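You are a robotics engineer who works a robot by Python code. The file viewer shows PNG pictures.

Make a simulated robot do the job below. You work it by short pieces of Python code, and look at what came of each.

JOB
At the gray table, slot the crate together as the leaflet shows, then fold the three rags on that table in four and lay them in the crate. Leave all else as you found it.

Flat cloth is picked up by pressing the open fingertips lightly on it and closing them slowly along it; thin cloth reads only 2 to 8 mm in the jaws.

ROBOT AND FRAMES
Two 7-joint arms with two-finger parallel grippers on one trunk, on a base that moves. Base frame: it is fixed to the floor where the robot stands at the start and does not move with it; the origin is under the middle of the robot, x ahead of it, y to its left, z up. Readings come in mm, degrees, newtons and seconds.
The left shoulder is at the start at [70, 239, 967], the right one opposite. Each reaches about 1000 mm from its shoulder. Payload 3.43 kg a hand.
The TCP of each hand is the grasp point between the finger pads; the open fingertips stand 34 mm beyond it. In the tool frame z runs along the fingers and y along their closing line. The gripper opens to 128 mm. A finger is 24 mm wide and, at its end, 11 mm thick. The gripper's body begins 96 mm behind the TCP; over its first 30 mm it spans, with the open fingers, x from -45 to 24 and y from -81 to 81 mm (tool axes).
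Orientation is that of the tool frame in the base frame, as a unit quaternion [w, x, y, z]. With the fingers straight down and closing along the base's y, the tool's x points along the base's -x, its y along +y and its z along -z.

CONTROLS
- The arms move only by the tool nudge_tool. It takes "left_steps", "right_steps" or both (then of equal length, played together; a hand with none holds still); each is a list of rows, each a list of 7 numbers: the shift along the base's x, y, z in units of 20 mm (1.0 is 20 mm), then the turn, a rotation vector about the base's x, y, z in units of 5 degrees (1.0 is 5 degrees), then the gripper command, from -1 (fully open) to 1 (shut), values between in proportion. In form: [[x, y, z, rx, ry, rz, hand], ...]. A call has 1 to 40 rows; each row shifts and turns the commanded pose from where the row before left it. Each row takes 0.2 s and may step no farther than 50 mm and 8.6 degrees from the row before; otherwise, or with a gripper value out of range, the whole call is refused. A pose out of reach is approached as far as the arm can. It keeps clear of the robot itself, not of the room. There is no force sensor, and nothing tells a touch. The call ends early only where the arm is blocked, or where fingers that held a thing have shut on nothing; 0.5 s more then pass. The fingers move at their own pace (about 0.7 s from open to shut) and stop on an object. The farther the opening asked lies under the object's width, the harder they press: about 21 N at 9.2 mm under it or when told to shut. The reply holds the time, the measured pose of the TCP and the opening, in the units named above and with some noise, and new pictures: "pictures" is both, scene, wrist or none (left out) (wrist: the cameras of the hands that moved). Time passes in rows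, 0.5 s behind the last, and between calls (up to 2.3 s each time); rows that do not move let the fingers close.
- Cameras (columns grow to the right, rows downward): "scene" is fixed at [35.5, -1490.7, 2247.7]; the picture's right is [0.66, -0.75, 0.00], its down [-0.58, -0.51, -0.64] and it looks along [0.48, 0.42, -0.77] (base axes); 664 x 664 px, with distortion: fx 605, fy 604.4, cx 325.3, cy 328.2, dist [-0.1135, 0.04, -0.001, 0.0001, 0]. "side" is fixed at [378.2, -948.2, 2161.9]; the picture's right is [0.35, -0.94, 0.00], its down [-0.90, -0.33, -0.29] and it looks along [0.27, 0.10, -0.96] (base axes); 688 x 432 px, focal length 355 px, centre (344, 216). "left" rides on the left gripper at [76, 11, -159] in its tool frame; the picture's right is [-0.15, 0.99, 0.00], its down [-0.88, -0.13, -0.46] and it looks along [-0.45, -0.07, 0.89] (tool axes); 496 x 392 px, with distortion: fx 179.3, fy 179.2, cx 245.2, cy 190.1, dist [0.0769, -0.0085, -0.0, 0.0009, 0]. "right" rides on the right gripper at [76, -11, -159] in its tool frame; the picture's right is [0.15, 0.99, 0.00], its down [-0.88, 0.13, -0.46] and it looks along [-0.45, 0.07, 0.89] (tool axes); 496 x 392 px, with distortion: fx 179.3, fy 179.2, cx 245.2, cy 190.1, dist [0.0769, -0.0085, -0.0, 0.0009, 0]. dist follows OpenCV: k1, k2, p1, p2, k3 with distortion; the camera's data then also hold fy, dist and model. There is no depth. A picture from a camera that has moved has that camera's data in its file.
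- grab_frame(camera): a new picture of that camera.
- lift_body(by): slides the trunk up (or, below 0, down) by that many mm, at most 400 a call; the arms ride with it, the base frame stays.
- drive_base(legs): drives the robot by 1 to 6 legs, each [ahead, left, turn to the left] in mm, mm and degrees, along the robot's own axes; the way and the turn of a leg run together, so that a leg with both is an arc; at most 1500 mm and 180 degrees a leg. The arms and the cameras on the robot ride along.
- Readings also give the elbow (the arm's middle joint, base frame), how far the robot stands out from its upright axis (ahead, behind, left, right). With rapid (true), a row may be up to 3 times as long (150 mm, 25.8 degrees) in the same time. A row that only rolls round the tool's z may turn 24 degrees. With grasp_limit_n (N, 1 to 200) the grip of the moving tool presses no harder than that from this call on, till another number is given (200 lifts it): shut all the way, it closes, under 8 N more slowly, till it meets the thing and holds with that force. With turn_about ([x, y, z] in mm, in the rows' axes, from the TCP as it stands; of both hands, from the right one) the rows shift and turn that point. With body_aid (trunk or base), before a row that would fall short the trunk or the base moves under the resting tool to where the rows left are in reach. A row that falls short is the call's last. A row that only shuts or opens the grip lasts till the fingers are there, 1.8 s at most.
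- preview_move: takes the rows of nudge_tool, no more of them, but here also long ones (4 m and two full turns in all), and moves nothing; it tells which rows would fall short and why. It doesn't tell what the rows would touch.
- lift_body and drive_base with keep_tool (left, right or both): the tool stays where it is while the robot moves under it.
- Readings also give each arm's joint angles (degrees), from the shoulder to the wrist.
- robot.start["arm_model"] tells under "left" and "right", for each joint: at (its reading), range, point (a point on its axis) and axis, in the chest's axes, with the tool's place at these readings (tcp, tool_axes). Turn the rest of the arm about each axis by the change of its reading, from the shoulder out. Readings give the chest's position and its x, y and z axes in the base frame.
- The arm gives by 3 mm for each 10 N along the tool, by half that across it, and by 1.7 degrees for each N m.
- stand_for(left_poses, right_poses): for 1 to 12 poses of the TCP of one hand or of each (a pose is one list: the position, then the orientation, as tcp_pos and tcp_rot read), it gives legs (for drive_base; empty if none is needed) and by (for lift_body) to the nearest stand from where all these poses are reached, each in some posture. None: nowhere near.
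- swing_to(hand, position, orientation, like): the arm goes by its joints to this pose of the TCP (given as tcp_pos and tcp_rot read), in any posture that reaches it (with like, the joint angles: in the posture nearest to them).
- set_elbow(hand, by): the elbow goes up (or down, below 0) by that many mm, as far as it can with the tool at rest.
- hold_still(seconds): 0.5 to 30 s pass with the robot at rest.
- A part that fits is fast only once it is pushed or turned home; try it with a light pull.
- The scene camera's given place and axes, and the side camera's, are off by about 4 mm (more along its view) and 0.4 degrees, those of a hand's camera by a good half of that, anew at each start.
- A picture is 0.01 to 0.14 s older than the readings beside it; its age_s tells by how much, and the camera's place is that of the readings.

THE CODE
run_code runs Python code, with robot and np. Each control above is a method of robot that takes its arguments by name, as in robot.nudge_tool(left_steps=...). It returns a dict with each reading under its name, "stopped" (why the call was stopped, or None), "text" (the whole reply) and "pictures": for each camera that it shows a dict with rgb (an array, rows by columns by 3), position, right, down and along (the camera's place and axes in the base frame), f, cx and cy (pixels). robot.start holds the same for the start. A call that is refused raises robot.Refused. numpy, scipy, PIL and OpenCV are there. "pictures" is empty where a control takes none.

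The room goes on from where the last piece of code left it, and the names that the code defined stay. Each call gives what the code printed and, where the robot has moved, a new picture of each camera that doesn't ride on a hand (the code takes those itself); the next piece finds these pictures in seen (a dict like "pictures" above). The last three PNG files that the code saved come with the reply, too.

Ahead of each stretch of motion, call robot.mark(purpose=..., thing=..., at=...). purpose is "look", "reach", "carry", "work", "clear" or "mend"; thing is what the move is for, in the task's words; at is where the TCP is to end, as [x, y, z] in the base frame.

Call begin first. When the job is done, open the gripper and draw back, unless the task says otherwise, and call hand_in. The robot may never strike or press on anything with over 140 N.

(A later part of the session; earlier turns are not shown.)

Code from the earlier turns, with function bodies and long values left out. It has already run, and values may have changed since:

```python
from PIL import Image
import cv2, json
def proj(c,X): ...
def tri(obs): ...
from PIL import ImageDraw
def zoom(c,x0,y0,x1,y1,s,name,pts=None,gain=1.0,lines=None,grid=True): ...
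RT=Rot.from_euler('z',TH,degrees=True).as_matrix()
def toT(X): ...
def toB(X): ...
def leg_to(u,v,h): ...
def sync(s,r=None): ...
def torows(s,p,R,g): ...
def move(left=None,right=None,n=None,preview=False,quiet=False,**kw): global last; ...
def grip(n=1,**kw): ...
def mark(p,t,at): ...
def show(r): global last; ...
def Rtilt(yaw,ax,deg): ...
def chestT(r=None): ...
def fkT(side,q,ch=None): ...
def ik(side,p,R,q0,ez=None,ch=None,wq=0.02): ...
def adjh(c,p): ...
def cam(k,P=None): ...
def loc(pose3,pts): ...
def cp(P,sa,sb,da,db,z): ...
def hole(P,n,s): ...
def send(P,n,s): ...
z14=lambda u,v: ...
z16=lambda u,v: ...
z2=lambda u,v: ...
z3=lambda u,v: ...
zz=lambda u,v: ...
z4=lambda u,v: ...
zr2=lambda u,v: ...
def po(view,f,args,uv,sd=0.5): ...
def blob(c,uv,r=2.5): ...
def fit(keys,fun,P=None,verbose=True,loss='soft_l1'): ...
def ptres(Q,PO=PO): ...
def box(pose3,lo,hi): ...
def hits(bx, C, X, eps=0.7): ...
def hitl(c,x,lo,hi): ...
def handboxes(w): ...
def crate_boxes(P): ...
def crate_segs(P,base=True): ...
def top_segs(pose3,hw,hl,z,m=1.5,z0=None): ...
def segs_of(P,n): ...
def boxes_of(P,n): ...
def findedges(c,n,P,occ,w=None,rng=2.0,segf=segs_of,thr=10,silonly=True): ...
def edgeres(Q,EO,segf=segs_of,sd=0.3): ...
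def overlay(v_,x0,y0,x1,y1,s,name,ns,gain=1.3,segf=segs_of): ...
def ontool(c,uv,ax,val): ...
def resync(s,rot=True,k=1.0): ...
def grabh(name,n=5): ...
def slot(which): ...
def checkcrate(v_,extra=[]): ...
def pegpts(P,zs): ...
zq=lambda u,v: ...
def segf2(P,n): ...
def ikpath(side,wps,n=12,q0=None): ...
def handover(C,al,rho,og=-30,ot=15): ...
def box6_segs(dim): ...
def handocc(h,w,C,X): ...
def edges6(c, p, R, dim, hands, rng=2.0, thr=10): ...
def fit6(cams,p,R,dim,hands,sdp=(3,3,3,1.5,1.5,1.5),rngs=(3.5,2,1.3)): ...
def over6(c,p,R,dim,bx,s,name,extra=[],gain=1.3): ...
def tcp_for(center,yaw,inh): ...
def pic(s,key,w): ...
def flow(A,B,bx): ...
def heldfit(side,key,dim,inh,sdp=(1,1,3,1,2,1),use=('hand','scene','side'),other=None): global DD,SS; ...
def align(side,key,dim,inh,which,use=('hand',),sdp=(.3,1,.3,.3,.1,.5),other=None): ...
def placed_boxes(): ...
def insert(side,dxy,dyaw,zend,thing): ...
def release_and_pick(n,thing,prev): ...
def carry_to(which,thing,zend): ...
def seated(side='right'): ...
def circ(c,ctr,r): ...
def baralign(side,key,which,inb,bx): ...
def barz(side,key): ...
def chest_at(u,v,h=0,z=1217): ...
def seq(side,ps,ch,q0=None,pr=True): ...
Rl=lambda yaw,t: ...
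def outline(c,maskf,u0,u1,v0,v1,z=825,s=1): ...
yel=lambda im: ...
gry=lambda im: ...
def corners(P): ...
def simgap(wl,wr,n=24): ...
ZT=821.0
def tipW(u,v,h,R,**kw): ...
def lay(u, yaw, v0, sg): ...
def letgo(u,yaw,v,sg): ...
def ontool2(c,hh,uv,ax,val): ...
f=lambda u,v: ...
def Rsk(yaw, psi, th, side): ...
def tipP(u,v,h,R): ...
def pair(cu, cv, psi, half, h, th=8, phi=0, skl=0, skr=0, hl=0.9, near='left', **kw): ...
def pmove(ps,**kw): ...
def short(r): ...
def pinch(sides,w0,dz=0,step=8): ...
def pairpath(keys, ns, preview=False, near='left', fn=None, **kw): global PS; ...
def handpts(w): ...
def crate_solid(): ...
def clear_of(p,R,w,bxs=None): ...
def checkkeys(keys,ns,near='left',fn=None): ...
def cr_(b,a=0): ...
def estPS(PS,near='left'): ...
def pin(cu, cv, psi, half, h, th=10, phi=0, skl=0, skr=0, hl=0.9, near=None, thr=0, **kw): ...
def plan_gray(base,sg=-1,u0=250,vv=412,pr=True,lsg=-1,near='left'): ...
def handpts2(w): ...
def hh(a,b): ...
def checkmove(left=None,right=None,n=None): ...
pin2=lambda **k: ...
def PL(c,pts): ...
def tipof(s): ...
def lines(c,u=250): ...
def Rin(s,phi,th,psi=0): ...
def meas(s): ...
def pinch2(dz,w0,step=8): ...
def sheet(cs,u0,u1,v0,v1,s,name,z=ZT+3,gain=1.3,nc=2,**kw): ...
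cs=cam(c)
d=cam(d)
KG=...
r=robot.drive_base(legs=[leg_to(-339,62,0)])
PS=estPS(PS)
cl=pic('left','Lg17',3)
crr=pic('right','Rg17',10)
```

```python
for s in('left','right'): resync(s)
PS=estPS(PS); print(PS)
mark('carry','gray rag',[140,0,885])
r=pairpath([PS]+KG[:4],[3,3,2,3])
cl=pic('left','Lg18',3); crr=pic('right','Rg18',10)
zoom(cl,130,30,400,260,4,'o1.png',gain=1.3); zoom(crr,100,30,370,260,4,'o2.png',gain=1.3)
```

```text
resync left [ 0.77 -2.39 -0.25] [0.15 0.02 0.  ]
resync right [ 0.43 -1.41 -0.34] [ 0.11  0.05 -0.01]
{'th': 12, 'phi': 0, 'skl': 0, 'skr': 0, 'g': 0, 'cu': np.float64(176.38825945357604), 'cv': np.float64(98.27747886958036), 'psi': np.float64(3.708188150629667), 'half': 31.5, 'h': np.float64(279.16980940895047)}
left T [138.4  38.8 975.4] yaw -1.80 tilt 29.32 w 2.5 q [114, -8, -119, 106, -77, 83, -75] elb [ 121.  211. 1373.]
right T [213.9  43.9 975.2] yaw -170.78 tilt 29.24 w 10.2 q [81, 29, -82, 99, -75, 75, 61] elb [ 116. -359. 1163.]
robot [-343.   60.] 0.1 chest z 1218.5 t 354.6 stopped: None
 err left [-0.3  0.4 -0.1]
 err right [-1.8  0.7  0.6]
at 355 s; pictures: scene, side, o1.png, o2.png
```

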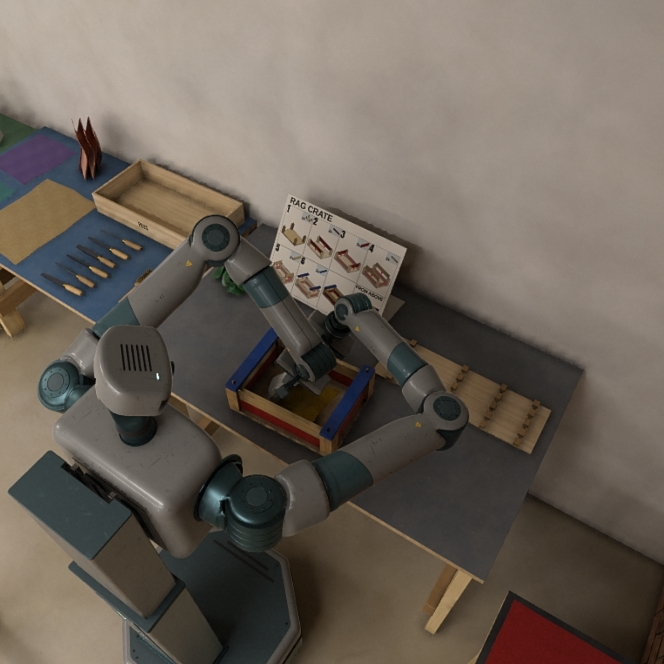

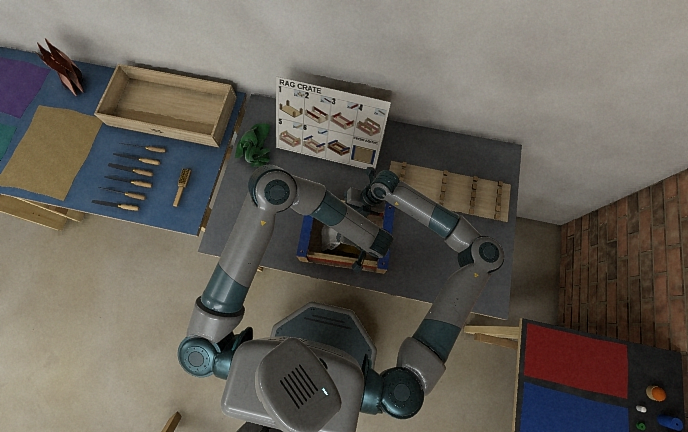

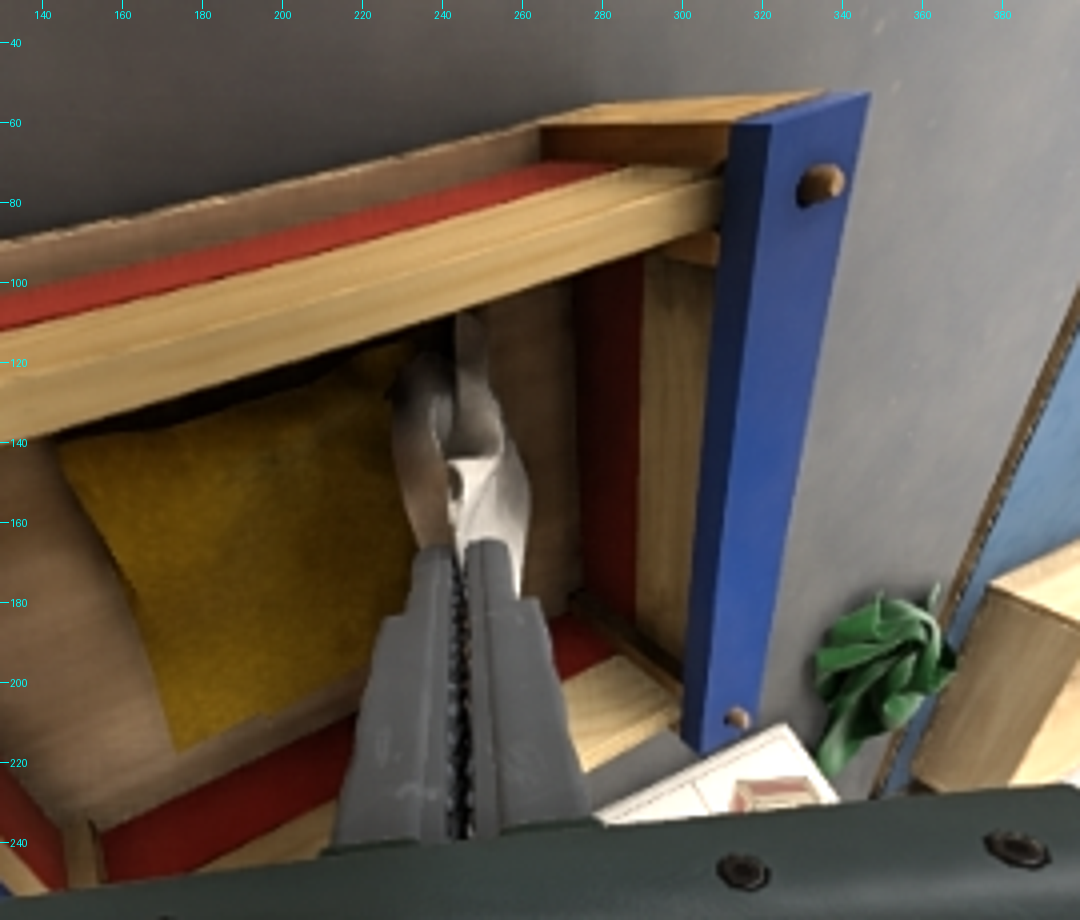

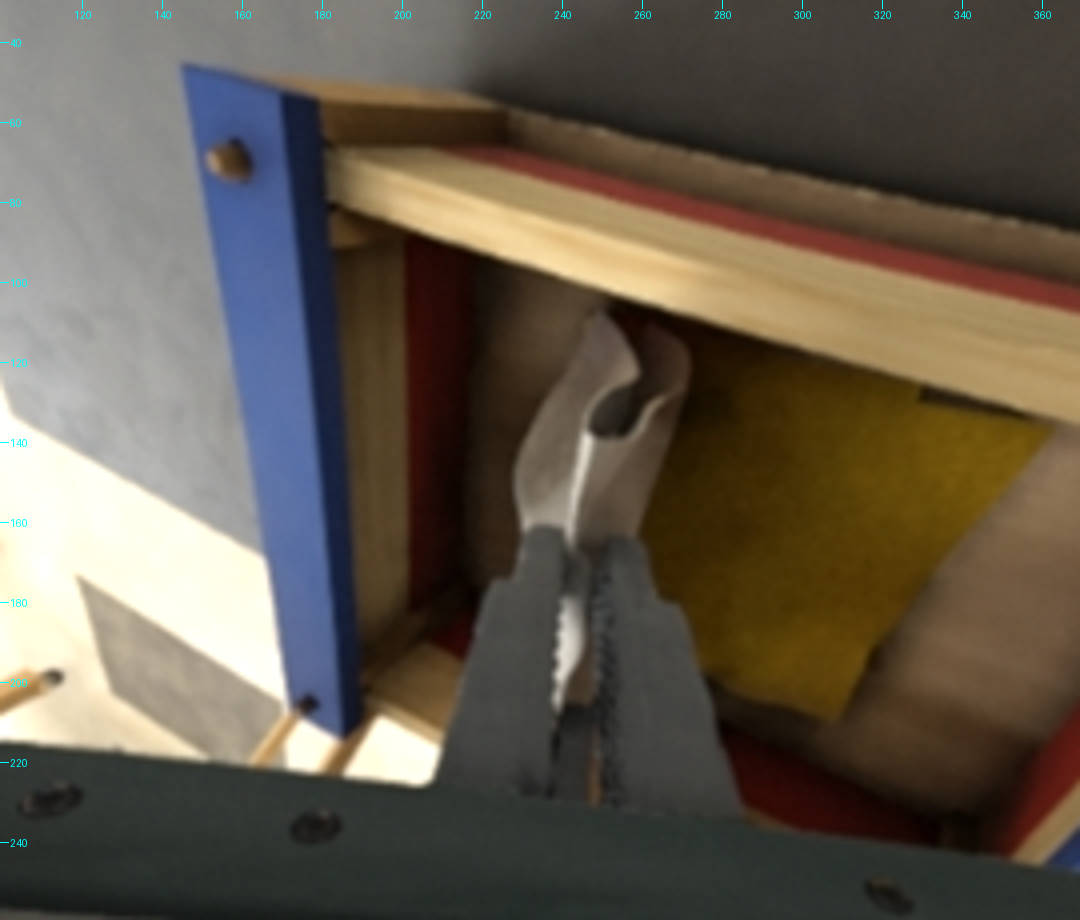

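```python
r=pairpath([PS]+KG[4:],[2,3,4])
cl=pic('left','Lg19',3); crr=pic('right','Rg19',10)
zoom(cl,130,30,400,260,4,'o1.png',gain=1.5); zoom(crr,100,30,370,260,4,'o2.png',gain=1.5)
```

```text
left T [141.3 -15.8 886.1] yaw 1.17 tilt 16.29 w 2.5 q [105, -8, -122, 105, -91, 69, -66] elb [ 141.  211. 1308.]
right T [217.  -10.9 884.9] yaw -174.08 tilt 16.02 w 10.2 q [80, 28, -92, 97, -84, 80, 63] elb [ 117. -353. 1150.]
robot [-343.   60.] 0.1 chest z 1218.1 t 356.9 stopped: None
 err left [-0.8  1.   0.6]
 err right [-2.1  1.1  0.3]
at 357 s; pictures: scene, side, o1.png, o2.png
```

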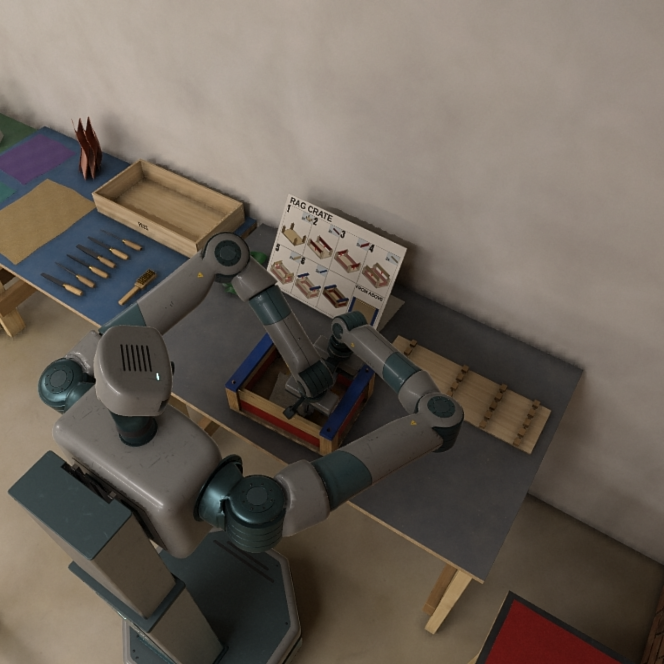

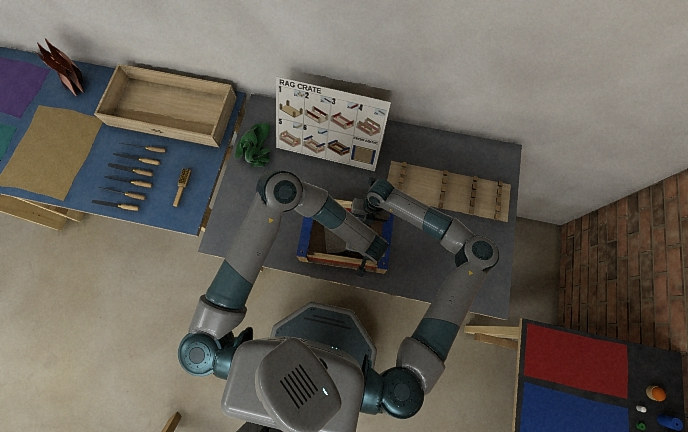

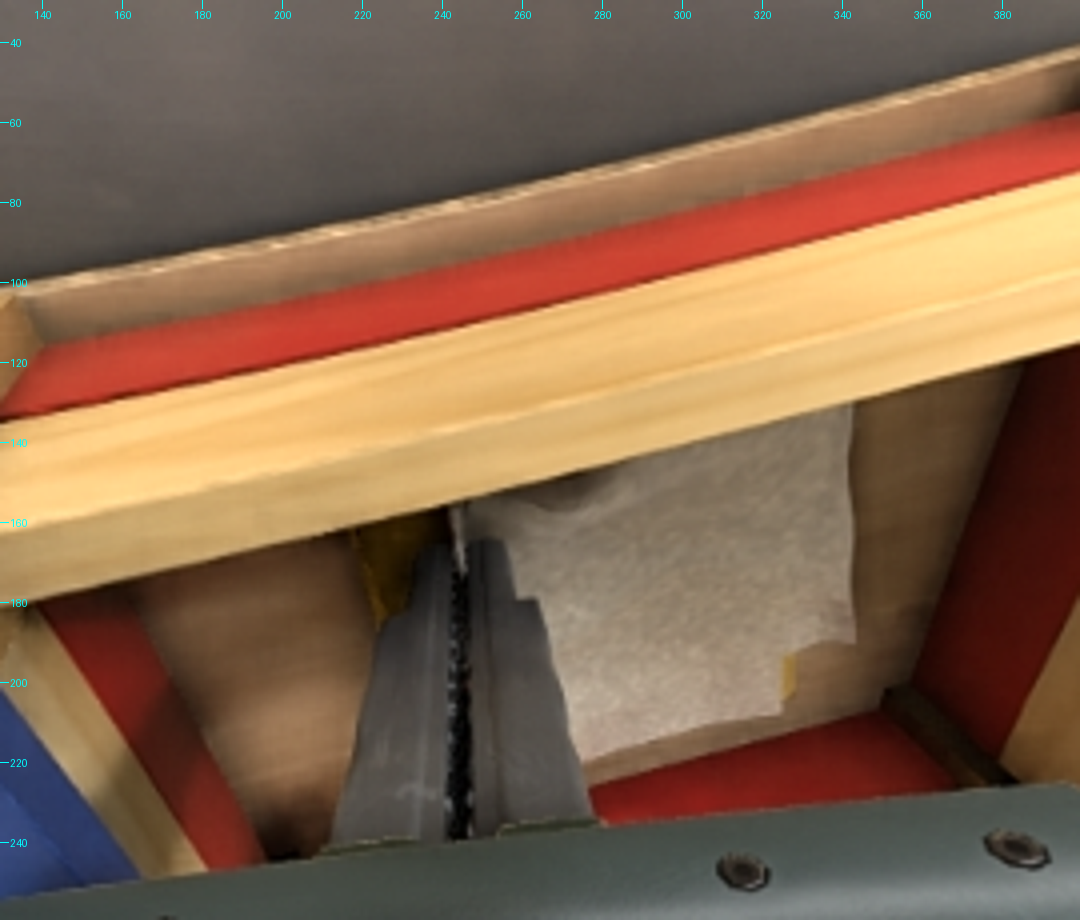

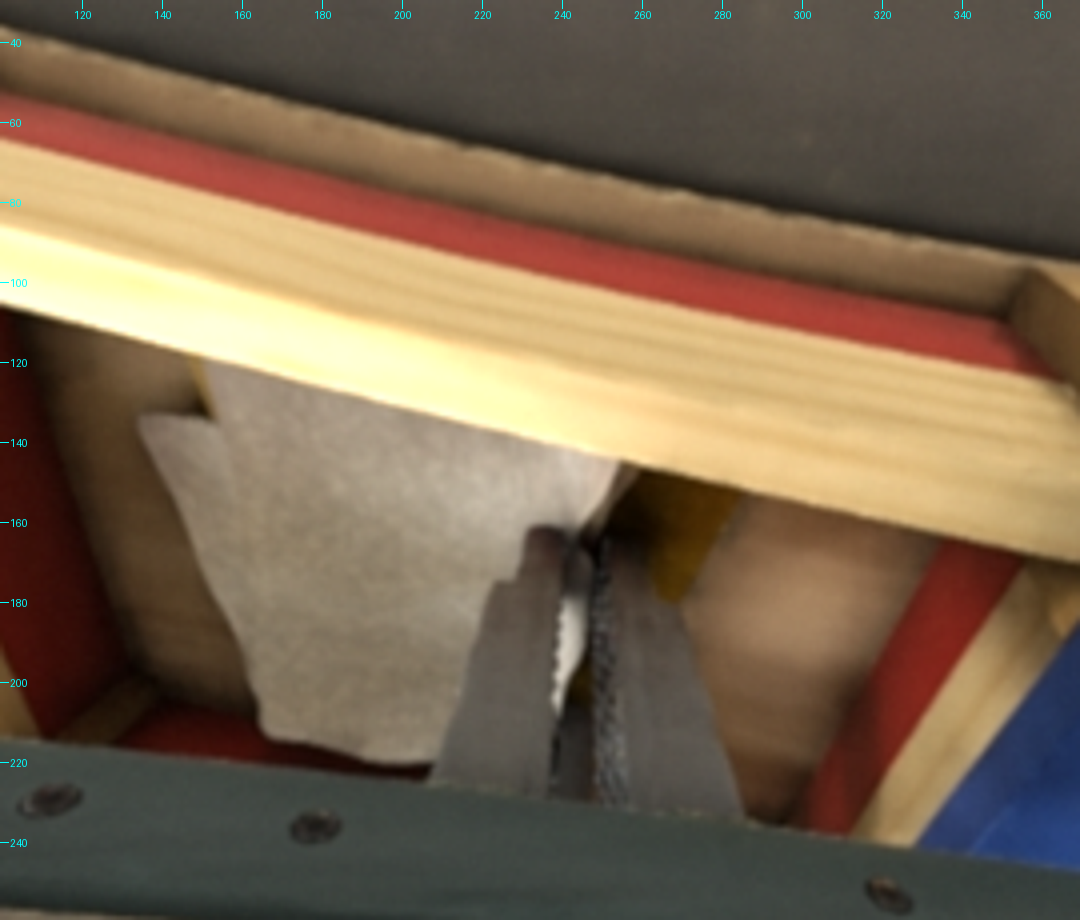

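```python
keys=[PS,dict(h=37,g=24,**cr_(-46)),dict(h=44,phi=-5,g=24,**cr_(-72)),dict(h=95,phi=-3,g=26,**cr_(-64))]
ns=[2,2,3]
checkkeys(keys,ns)
mark('clear','gray rag',[140,-30,950])
r=pairpath(keys,ns)
cl=pic('left','Lg20',26); crr=pic('right','Rg20',26)
zoom(cl,130,30,400,260,4,'o1.png',gain=1.5); zoom(crr,100,30,370,260,4,'o2.png',gain=1.5)
```

```text
clearance (crate, table): [[23, 28], [25, 30], [26, 34], [19, 40], [21, 50], [24, 68], [35, 91]]
left T [142.4 -31.2 949.9] yaw 2.92 tilt 12.31 w 26.7 q [109, -3, -115, 110, -90, 67, -66] elb [ 138.  247. 1346.]
right T [218.1 -26.7 949.6] yaw -175.65 tilt 12.38 w 24.2 q [88, 27, -92, 98, -80, 89, 67] elb [ 127. -344. 1202.]
robot [-343.   60.] 0.1 chest z 1218.9 t 358.9 stopped: None
 err left [-0.7  0.9 -0.2]
 err right [-1.9  0.6  0.4]
at 359 s; pictures: scene, side, o1.png, o2.png
```

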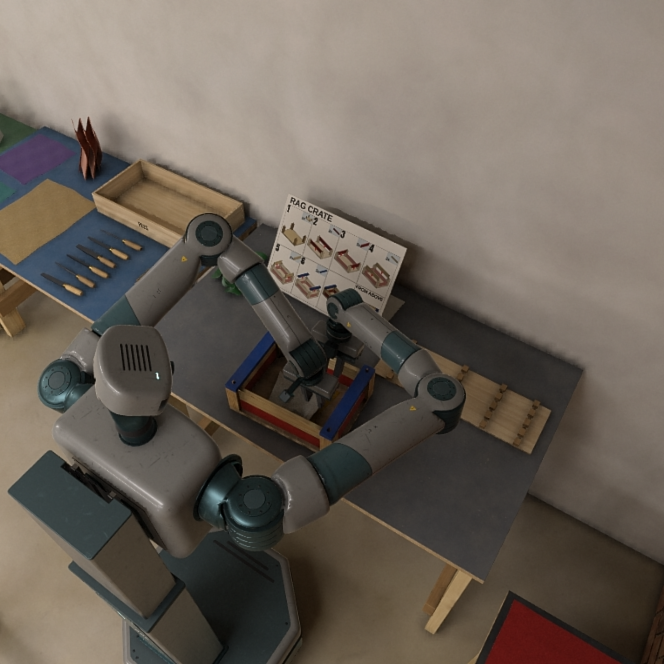

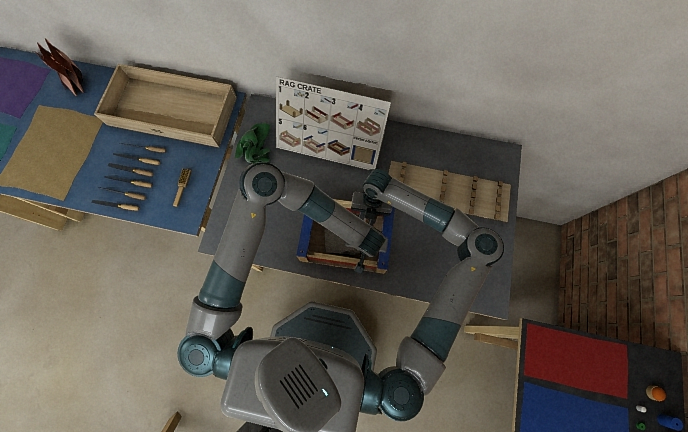

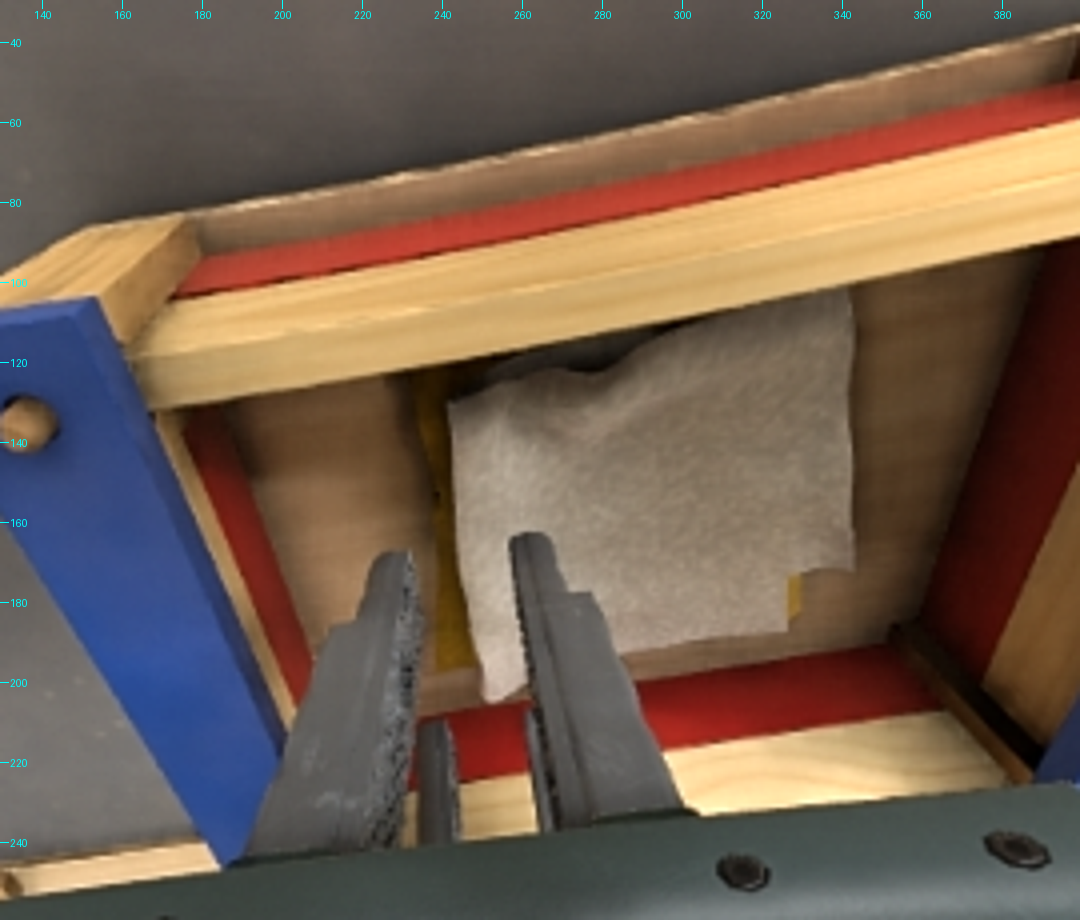

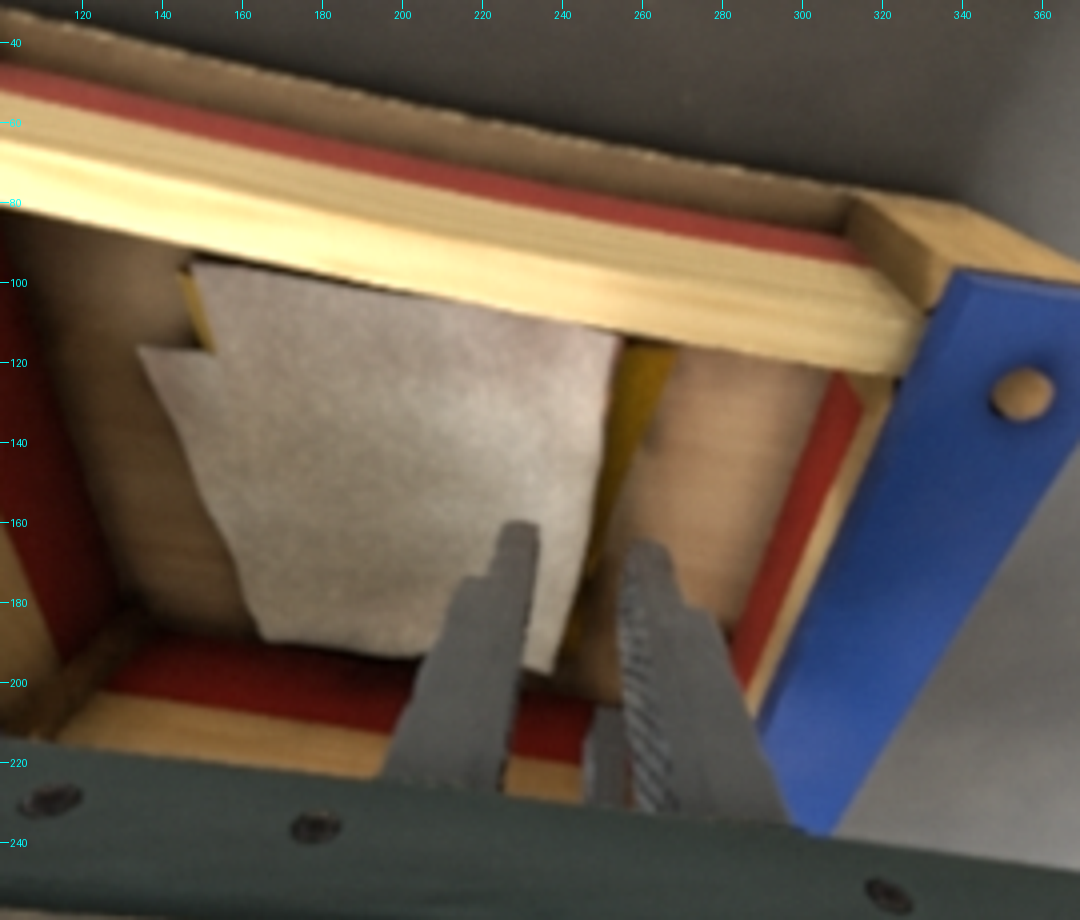

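```python
cl,crr=cam('Lg20'),cam('Rg20')
for nm,a,b in [('outer far corner',(326,187),(147,94.5)),('inner corner',(342.5,171.5),(134,116)),('notch',(326.5,173),(153,117)),('fold near',(241.5,130),(237.5,197.5)),('near hem',(342,101),(164.5,189.5))]:
    X,e=tri([(cl,np.array(a,float)),(crr,np.array(b,float))]); print(nm,(toT(X)-[0,0,ZT]).round(),e)
sheet([cl,crr],70,290,-90,170,2.4,'o1.png',z=ZT+28,gain=1.6)
```

```text
outer far corner [244. 113.  24.] [array([-0.06, -0.01]), array([-0.08, -0.01])]
inner corner [212. 133.  26.] [array([0.19, 0.02]), array([0.24, 0.  ])]
notch [216. 110.  21.] [array([0.36, 0.04]), array([0.46, 0.01])]
fold near [118. -28.  38.] [array([-0.36,  0.06]), array([-0.26, -0.04])]
near hem [100.  97.  36.] [array([ 0.83, -0.05]), array([ 0.55, -0.08])]
at 359 s; pictures: o1.png
```

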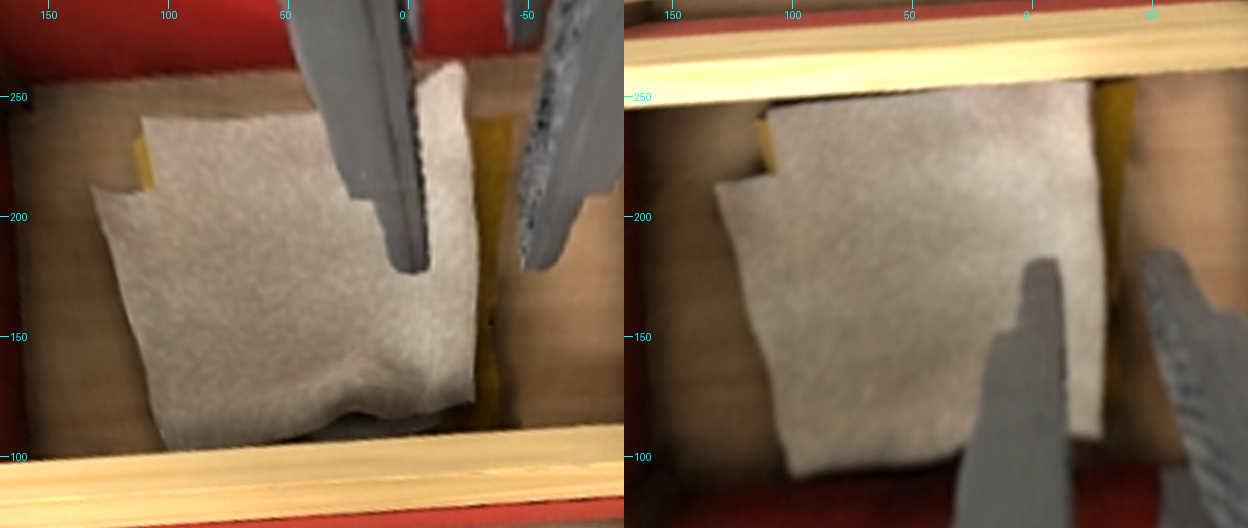

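```python
zoom(cam('Lg3'),45,85,190,200,8,'o1.png',gain=2.2)
zoom(cam('Rg3'),335,0,496,100,7,'o2.png',gain=2.4)
zoom(cam('Lg8'),45,85,190,200,8,'o3.png',gain=2.2)
```

```text
at 359 s; pictures: o1.png, o2.png, o3.png
```

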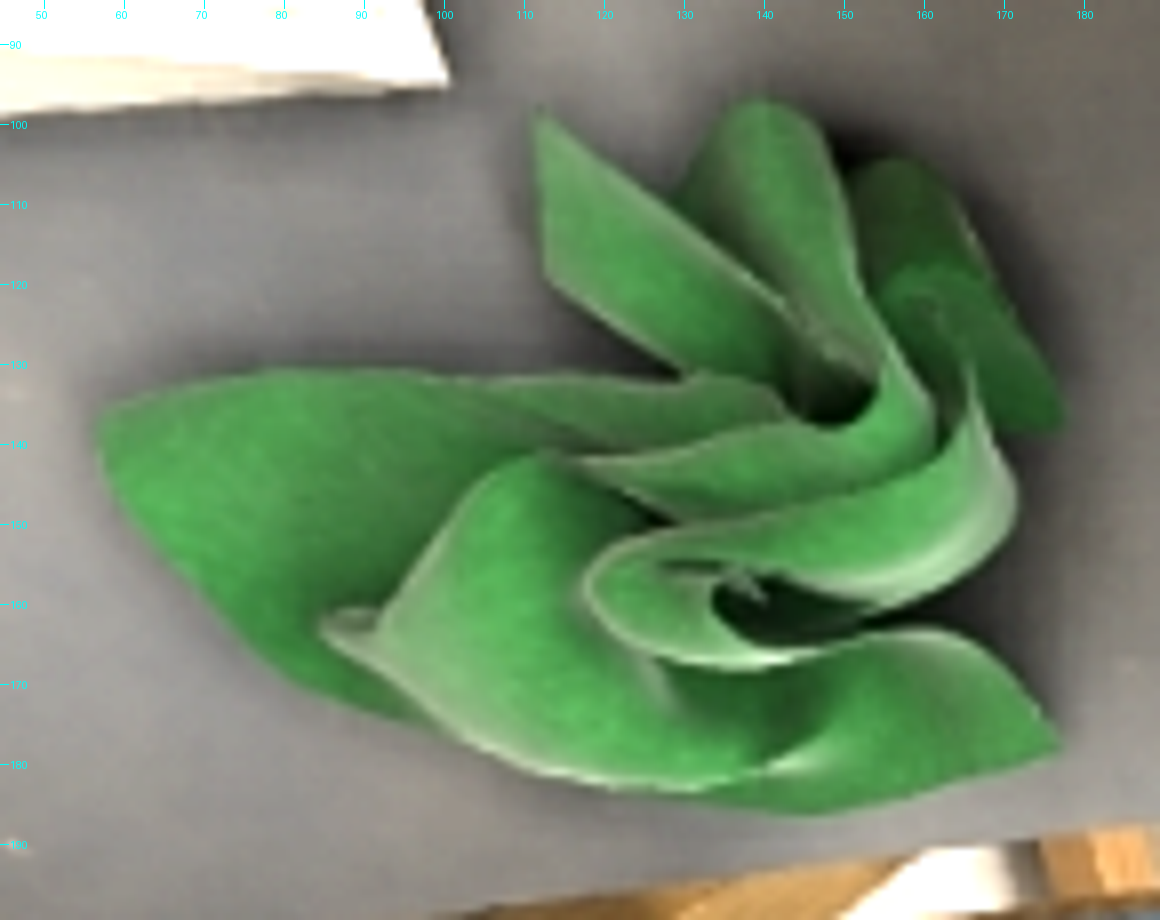

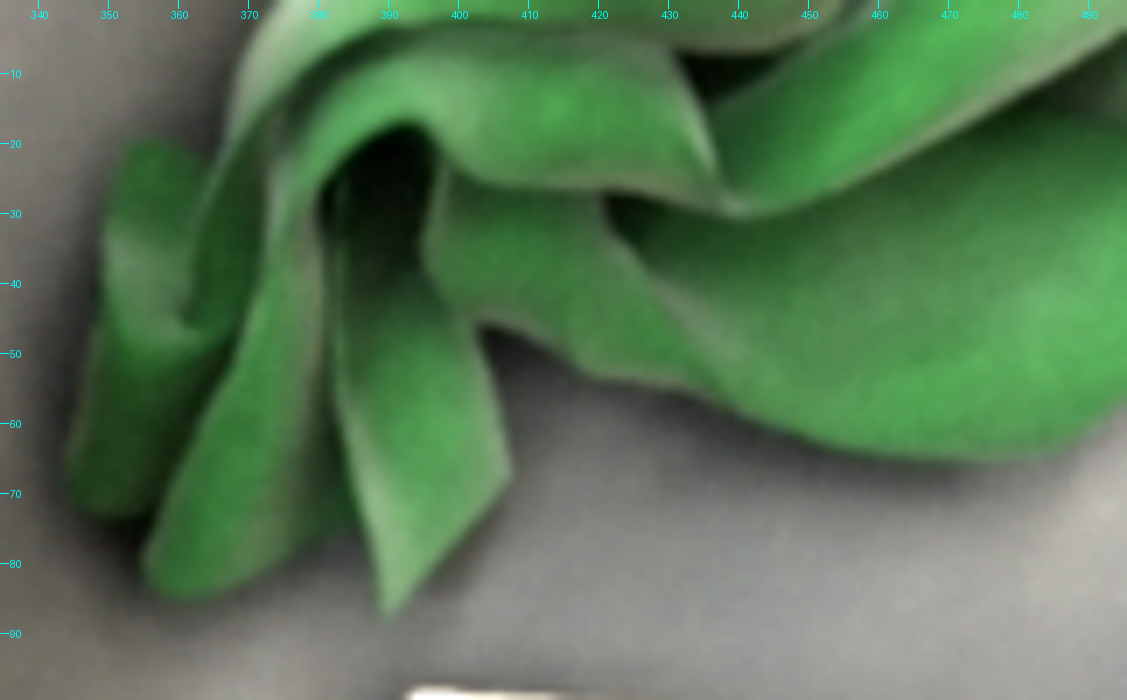

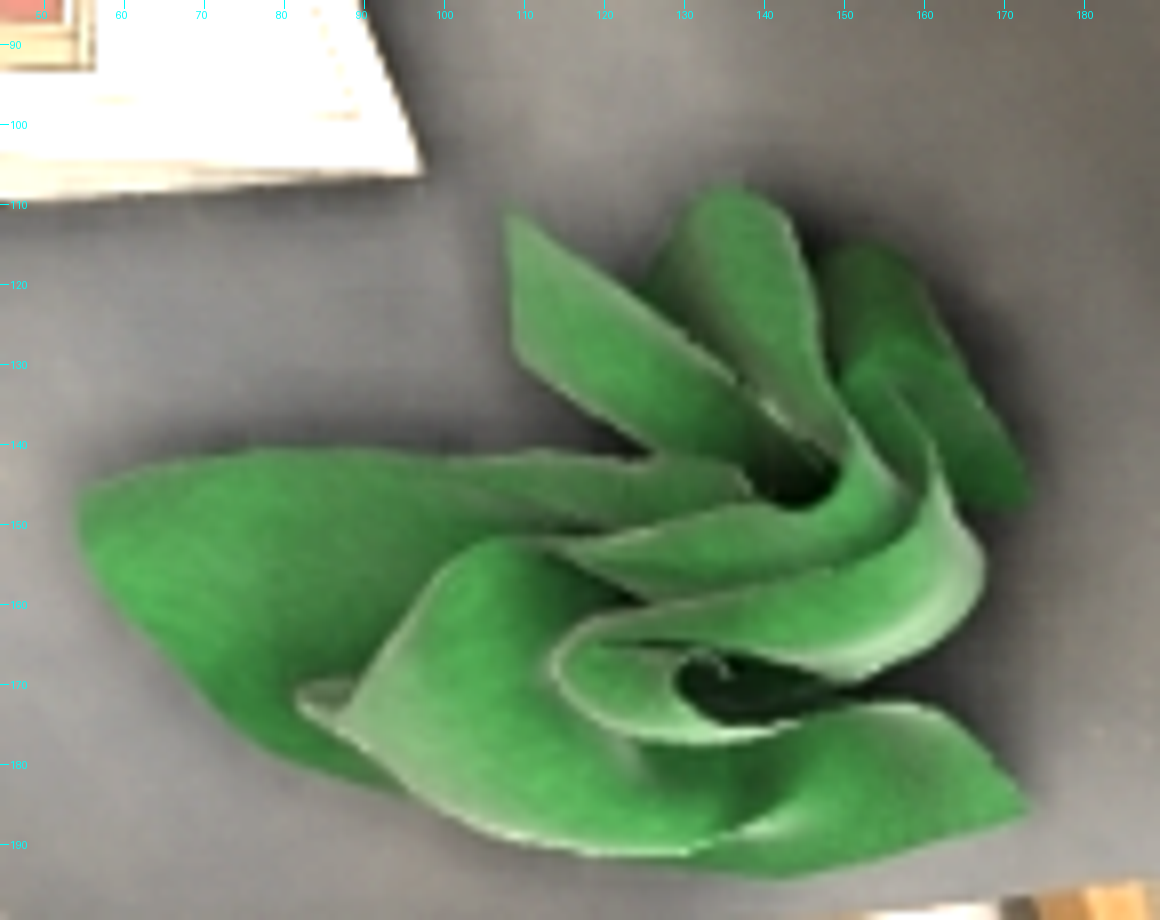

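```python
ctr=toB([470,490,ZT+25]); out=[]
def crop(k,c=None,rad=125,size=420,ctr=ctr,gain=2.0):
    c=c or cam(k); p=proj(c,ctr)[0]; dist=np.linalg.norm(ctr-np.array(c['position'])); dirc=(ctr-np.array(c['position']))/dist
    # virtual camera looking at ctr, up = world z (or +u if from above)
    up=np.array([0,0,1.]) if abs(dirc[2])<0.9 else RT@np.array([1.,0,0])
    rt=np.cross(dirc,up); rt/=np.linalg.norm(rt); dn=np.cross(dirc,rt)
    g=(np.arange(size)+.5)/size*2*rad-rad; xx,yy=np.meshgrid(g,g)
    X=ctr+xx.ravel()[:,None]*rt+yy.ravel()[:,None]*dn
    q=proj(c,X).astype(np.float32)
    im=cv2.remap(c['rgb'],q[:,0].reshape(size,size),q[:,1].reshape(size,size),cv2.INTER_CUBIC)
    im=Image.fromarray(np.clip(im*gain,0,255).astype(np.uint8)); ImageDraw.Draw(im).text((4,4),k+' from '+str(toT(np.array(c['position'])).round()),fill=(255,255,0))
    return im
def grid(ims,name,nc=3):
    Wd,H=ims[0].size; im=Image.new('RGB',(nc*Wd,((len(ims)+nc-1)//nc)*H))
    for i,x in enumerate(ims): im.paste(x,((i%nc)*Wd,(i//nc)*H))
    im.save(name)
grid([crop(k) for k in['Lg3','Lg4','Lg11','Lg12','Rg4','Lg17','Lg18','S0','D0']],'o1.png')
```

```text
at 359 s; pictures: o1.png
```

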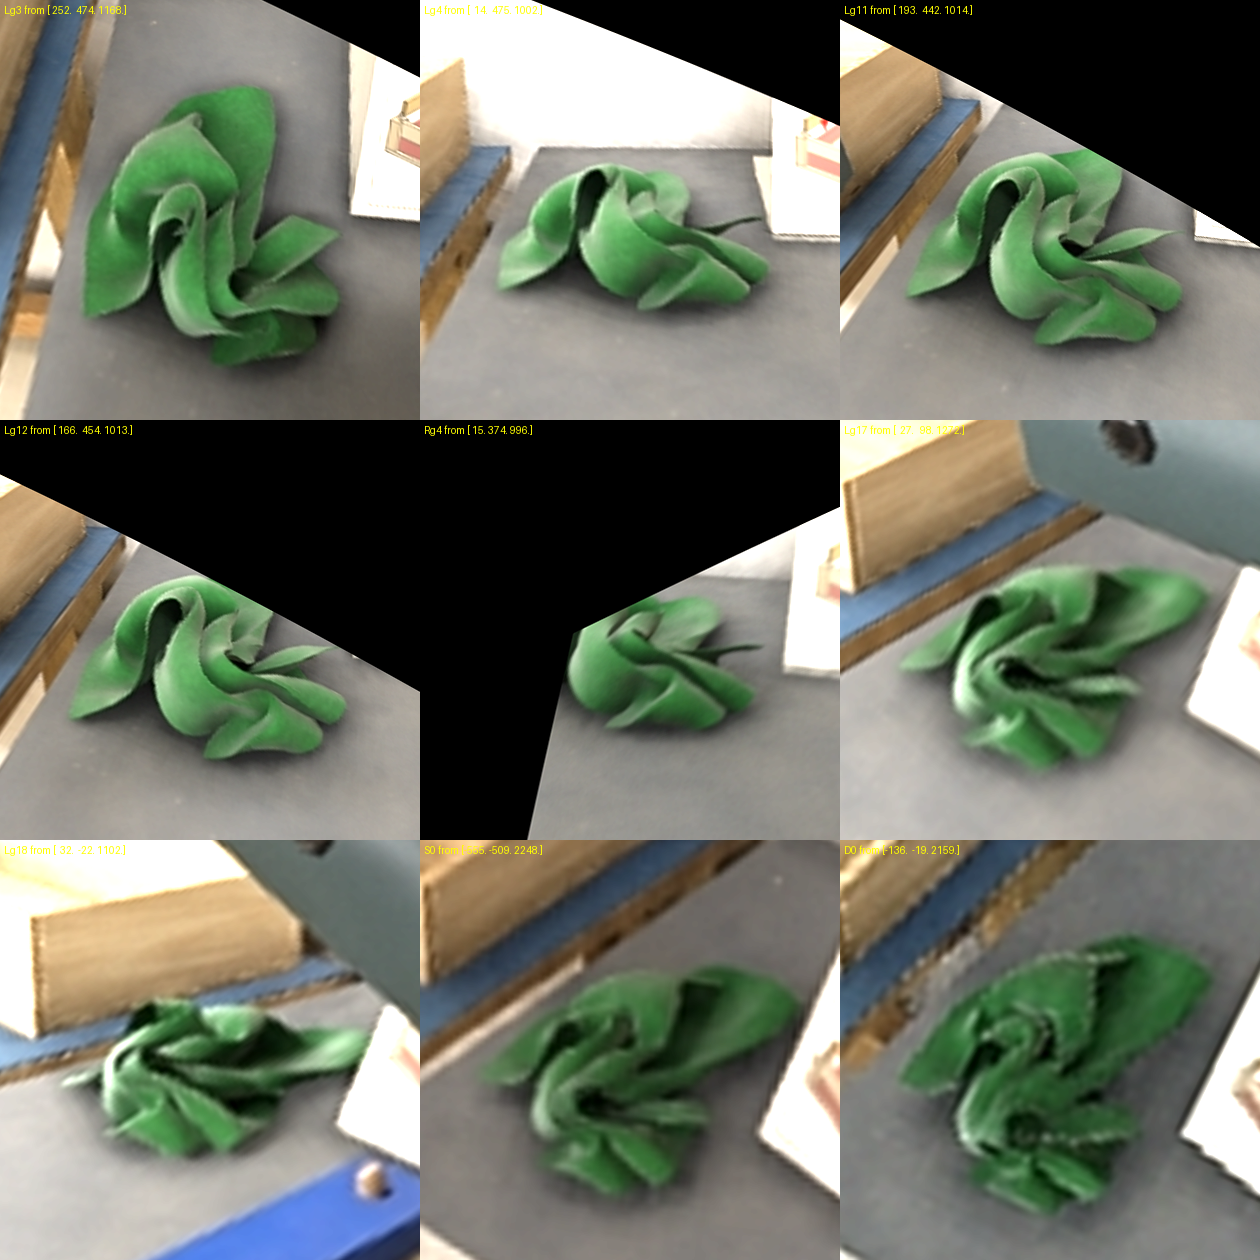

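```python
c2=toB([440,490,ZT+25])
grid([crop(k,rad=100,size=640,ctr=c2,gain=2.1) for k in['Lg3','Lg11','Lg12','Lg4']],'o1.png',nc=2)
c3=toB([410,490,ZT+20])
grid([crop(k,rad=90,size=640,ctr=c3,gain=2.3) for k in['Lg2','Rg3','Lg10','Lg16']],'o2.png',nc=2)
```

```text
at 359 s; pictures: o1.png, o2.png
```

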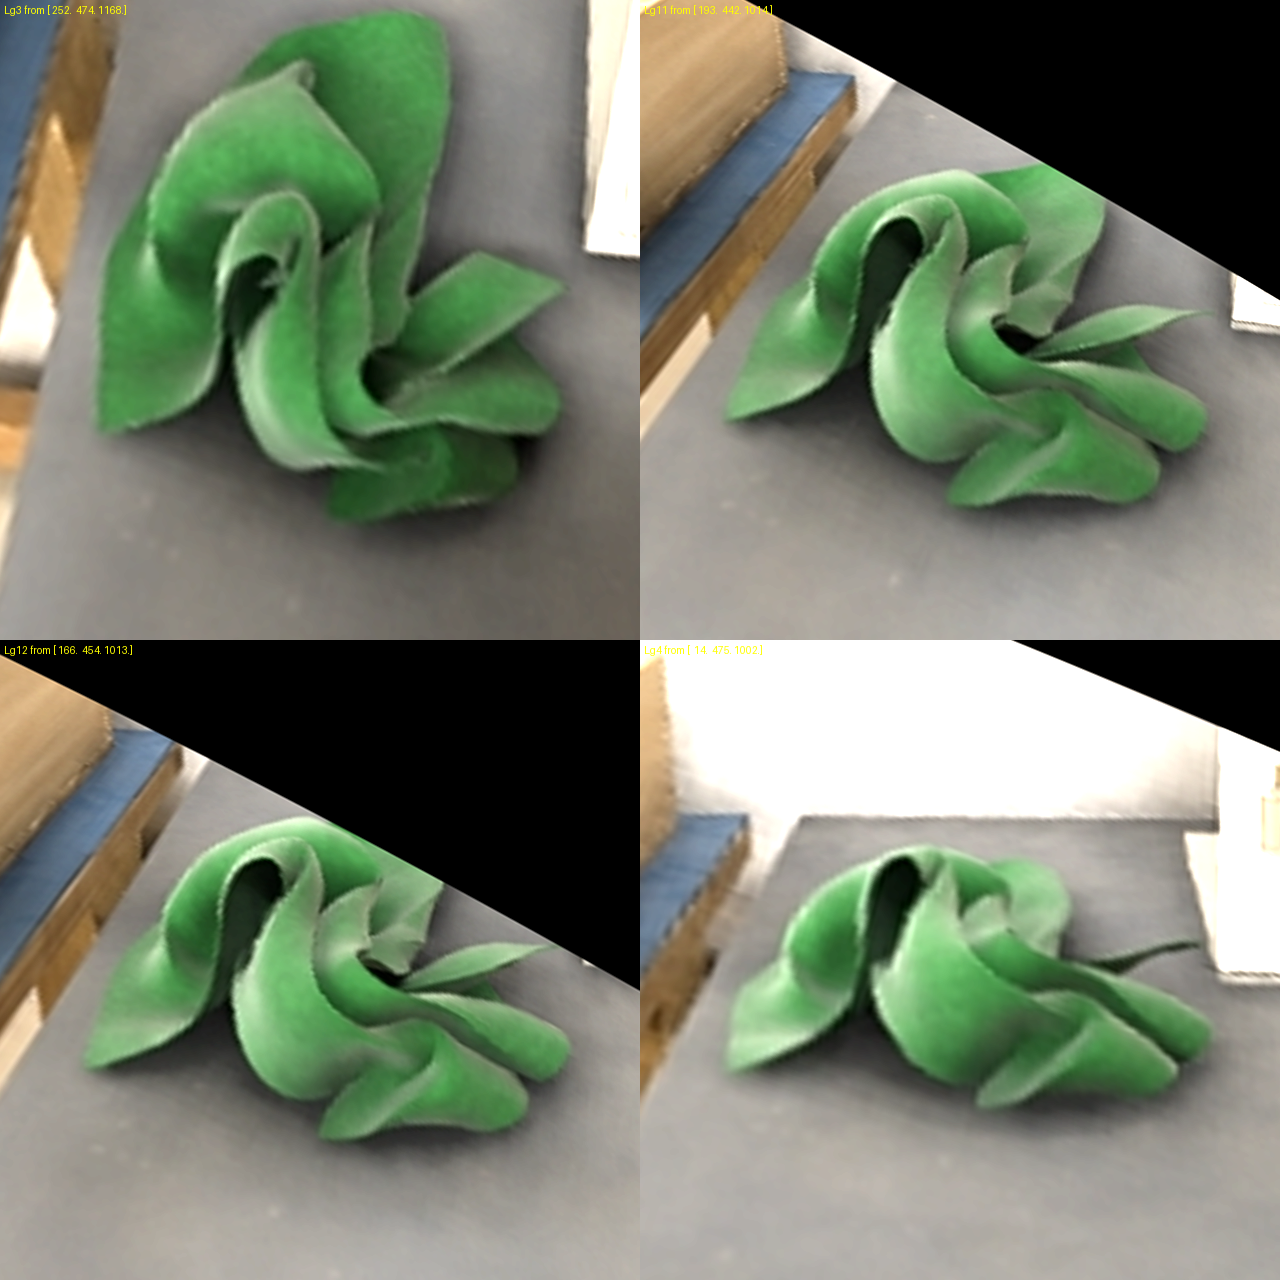

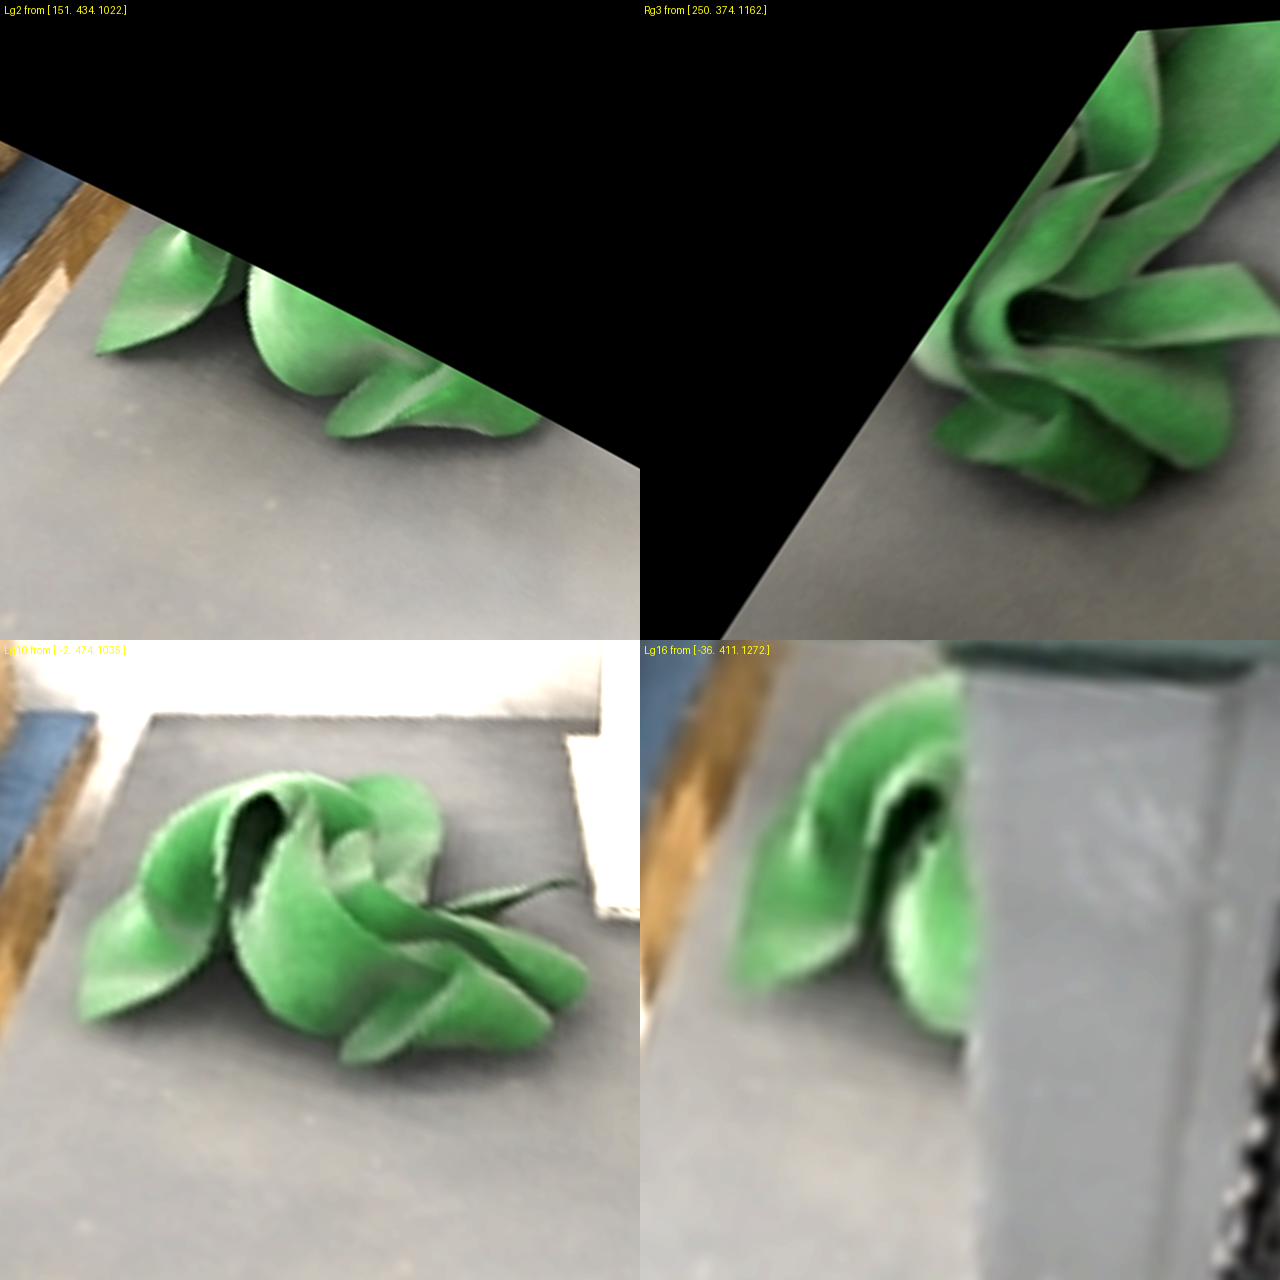

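```python
def uncrop(k,xy,rad,size,ctr,c=None):
    c=c or cam(k); dist=np.linalg.norm(ctr-np.array(c['position'])); dirc=(ctr-np.array(c['position']))/dist
    up=np.array([0,0,1.]) if abs(dirc[2])<0.9 else RT@np.array([1.,0,0])
    rt=np.cross(dirc,up); rt/=np.linalg.norm(rt); dn=np.cross(dirc,rt)
    g=(np.array(xy,float)%size+.5)/size*2*rad-rad
    return c,proj(c,ctr+g[0]*rt+g[1]*dn)[0]
def T3(nm,obs,rad=100,size=640,ctr=None):
    X,e=tri([uncrop(k,xy,rad,size,ctr) for k,xy in obs]); X=toT(X)-[0,0,ZT]; print(nm,X.round(),np.round(e,1).tolist()); return X
T3('C1',[('Lg3',(100,433)),('Lg11',(724,420)),('Lg12',(84,1066)),('Lg4',(724,1072))],ctr=c2)
T3('C1 right edge bend',[('Lg3',(205,388)),('Lg11',(838,376)),('Lg12',(197,1022)),('Lg4',(840,1025))],ctr=c2)
T3('C1 valley start',[('Lg3',(152,255)),('Lg11',(810,285)),('Lg12',(163,935)),('Lg4',(783,958))],ctr=c2)
T3('C2a',[('Lg3',(568,287)),('Lg11',(1210,314)),('Lg12',(556,946)),('Lg4',(1200,944))],ctr=c2)
T3('C2b',[('Lg3',(478,251)),('Lg11',(1130,307)),('Lg12',(480,944))],ctr=c2)
T3('C3',[('Lg3',(330,516)),('Lg11',(947,499)),('Lg12',(319,1135)),('Lg4',(976,1104))],ctr=c2)
T3('arch',[('Lg3',(290,195)),('Lg11',(940,196)),('Lg12',(298,838)),('Lg4',(935,852))],ctr=c2)
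T3('front bulge',[('Lg3',(295,470)),('Lg11',(930,460)),('Lg12',(300,1098))],ctr=c2)
```

```text
C1 [407. 558.   1.] [[-0.0, 0.4], [0.1, 0.2], [0.6, -0.2], [-0.4, -0.4]]
C1 right edge bend [421. 525.  11.] [[-0.2, 0.3], [1.0, -0.0], [0.1, -0.3], [-0.6, -0.2]]
C1 valley start [466. 549.  15.] [[-0.0, 0.2], [0.2, 0.1], [0.0, 0.5], [-0.1, -0.6]]
C2a [459. 414.  25.] [[0.4, 0.9], [0.3, 0.7], [-1.9, -2.8], [0.1, 0.4]]
C2b [479. 439.  11.] [[-0.3, -0.6], [0.4, 1.1], [0.2, -0.3]]
C3 [384. 483.   2.] [[0.1, 0.4], [0.2, -0.1], [-0.1, -0.0], [-0.2, -0.3]]
arch [466. 501.  53.] [[-0.2, -0.4], [0.0, -1.0], [0.8, -0.2], [-0.3, 1.0]]
front bulge [399. 492.   2.] [[-0.7, -1.2], [0.5, 0.7], [0.8, 1.0]]
at 359 s; pictures: none, as the robot has not moved
```

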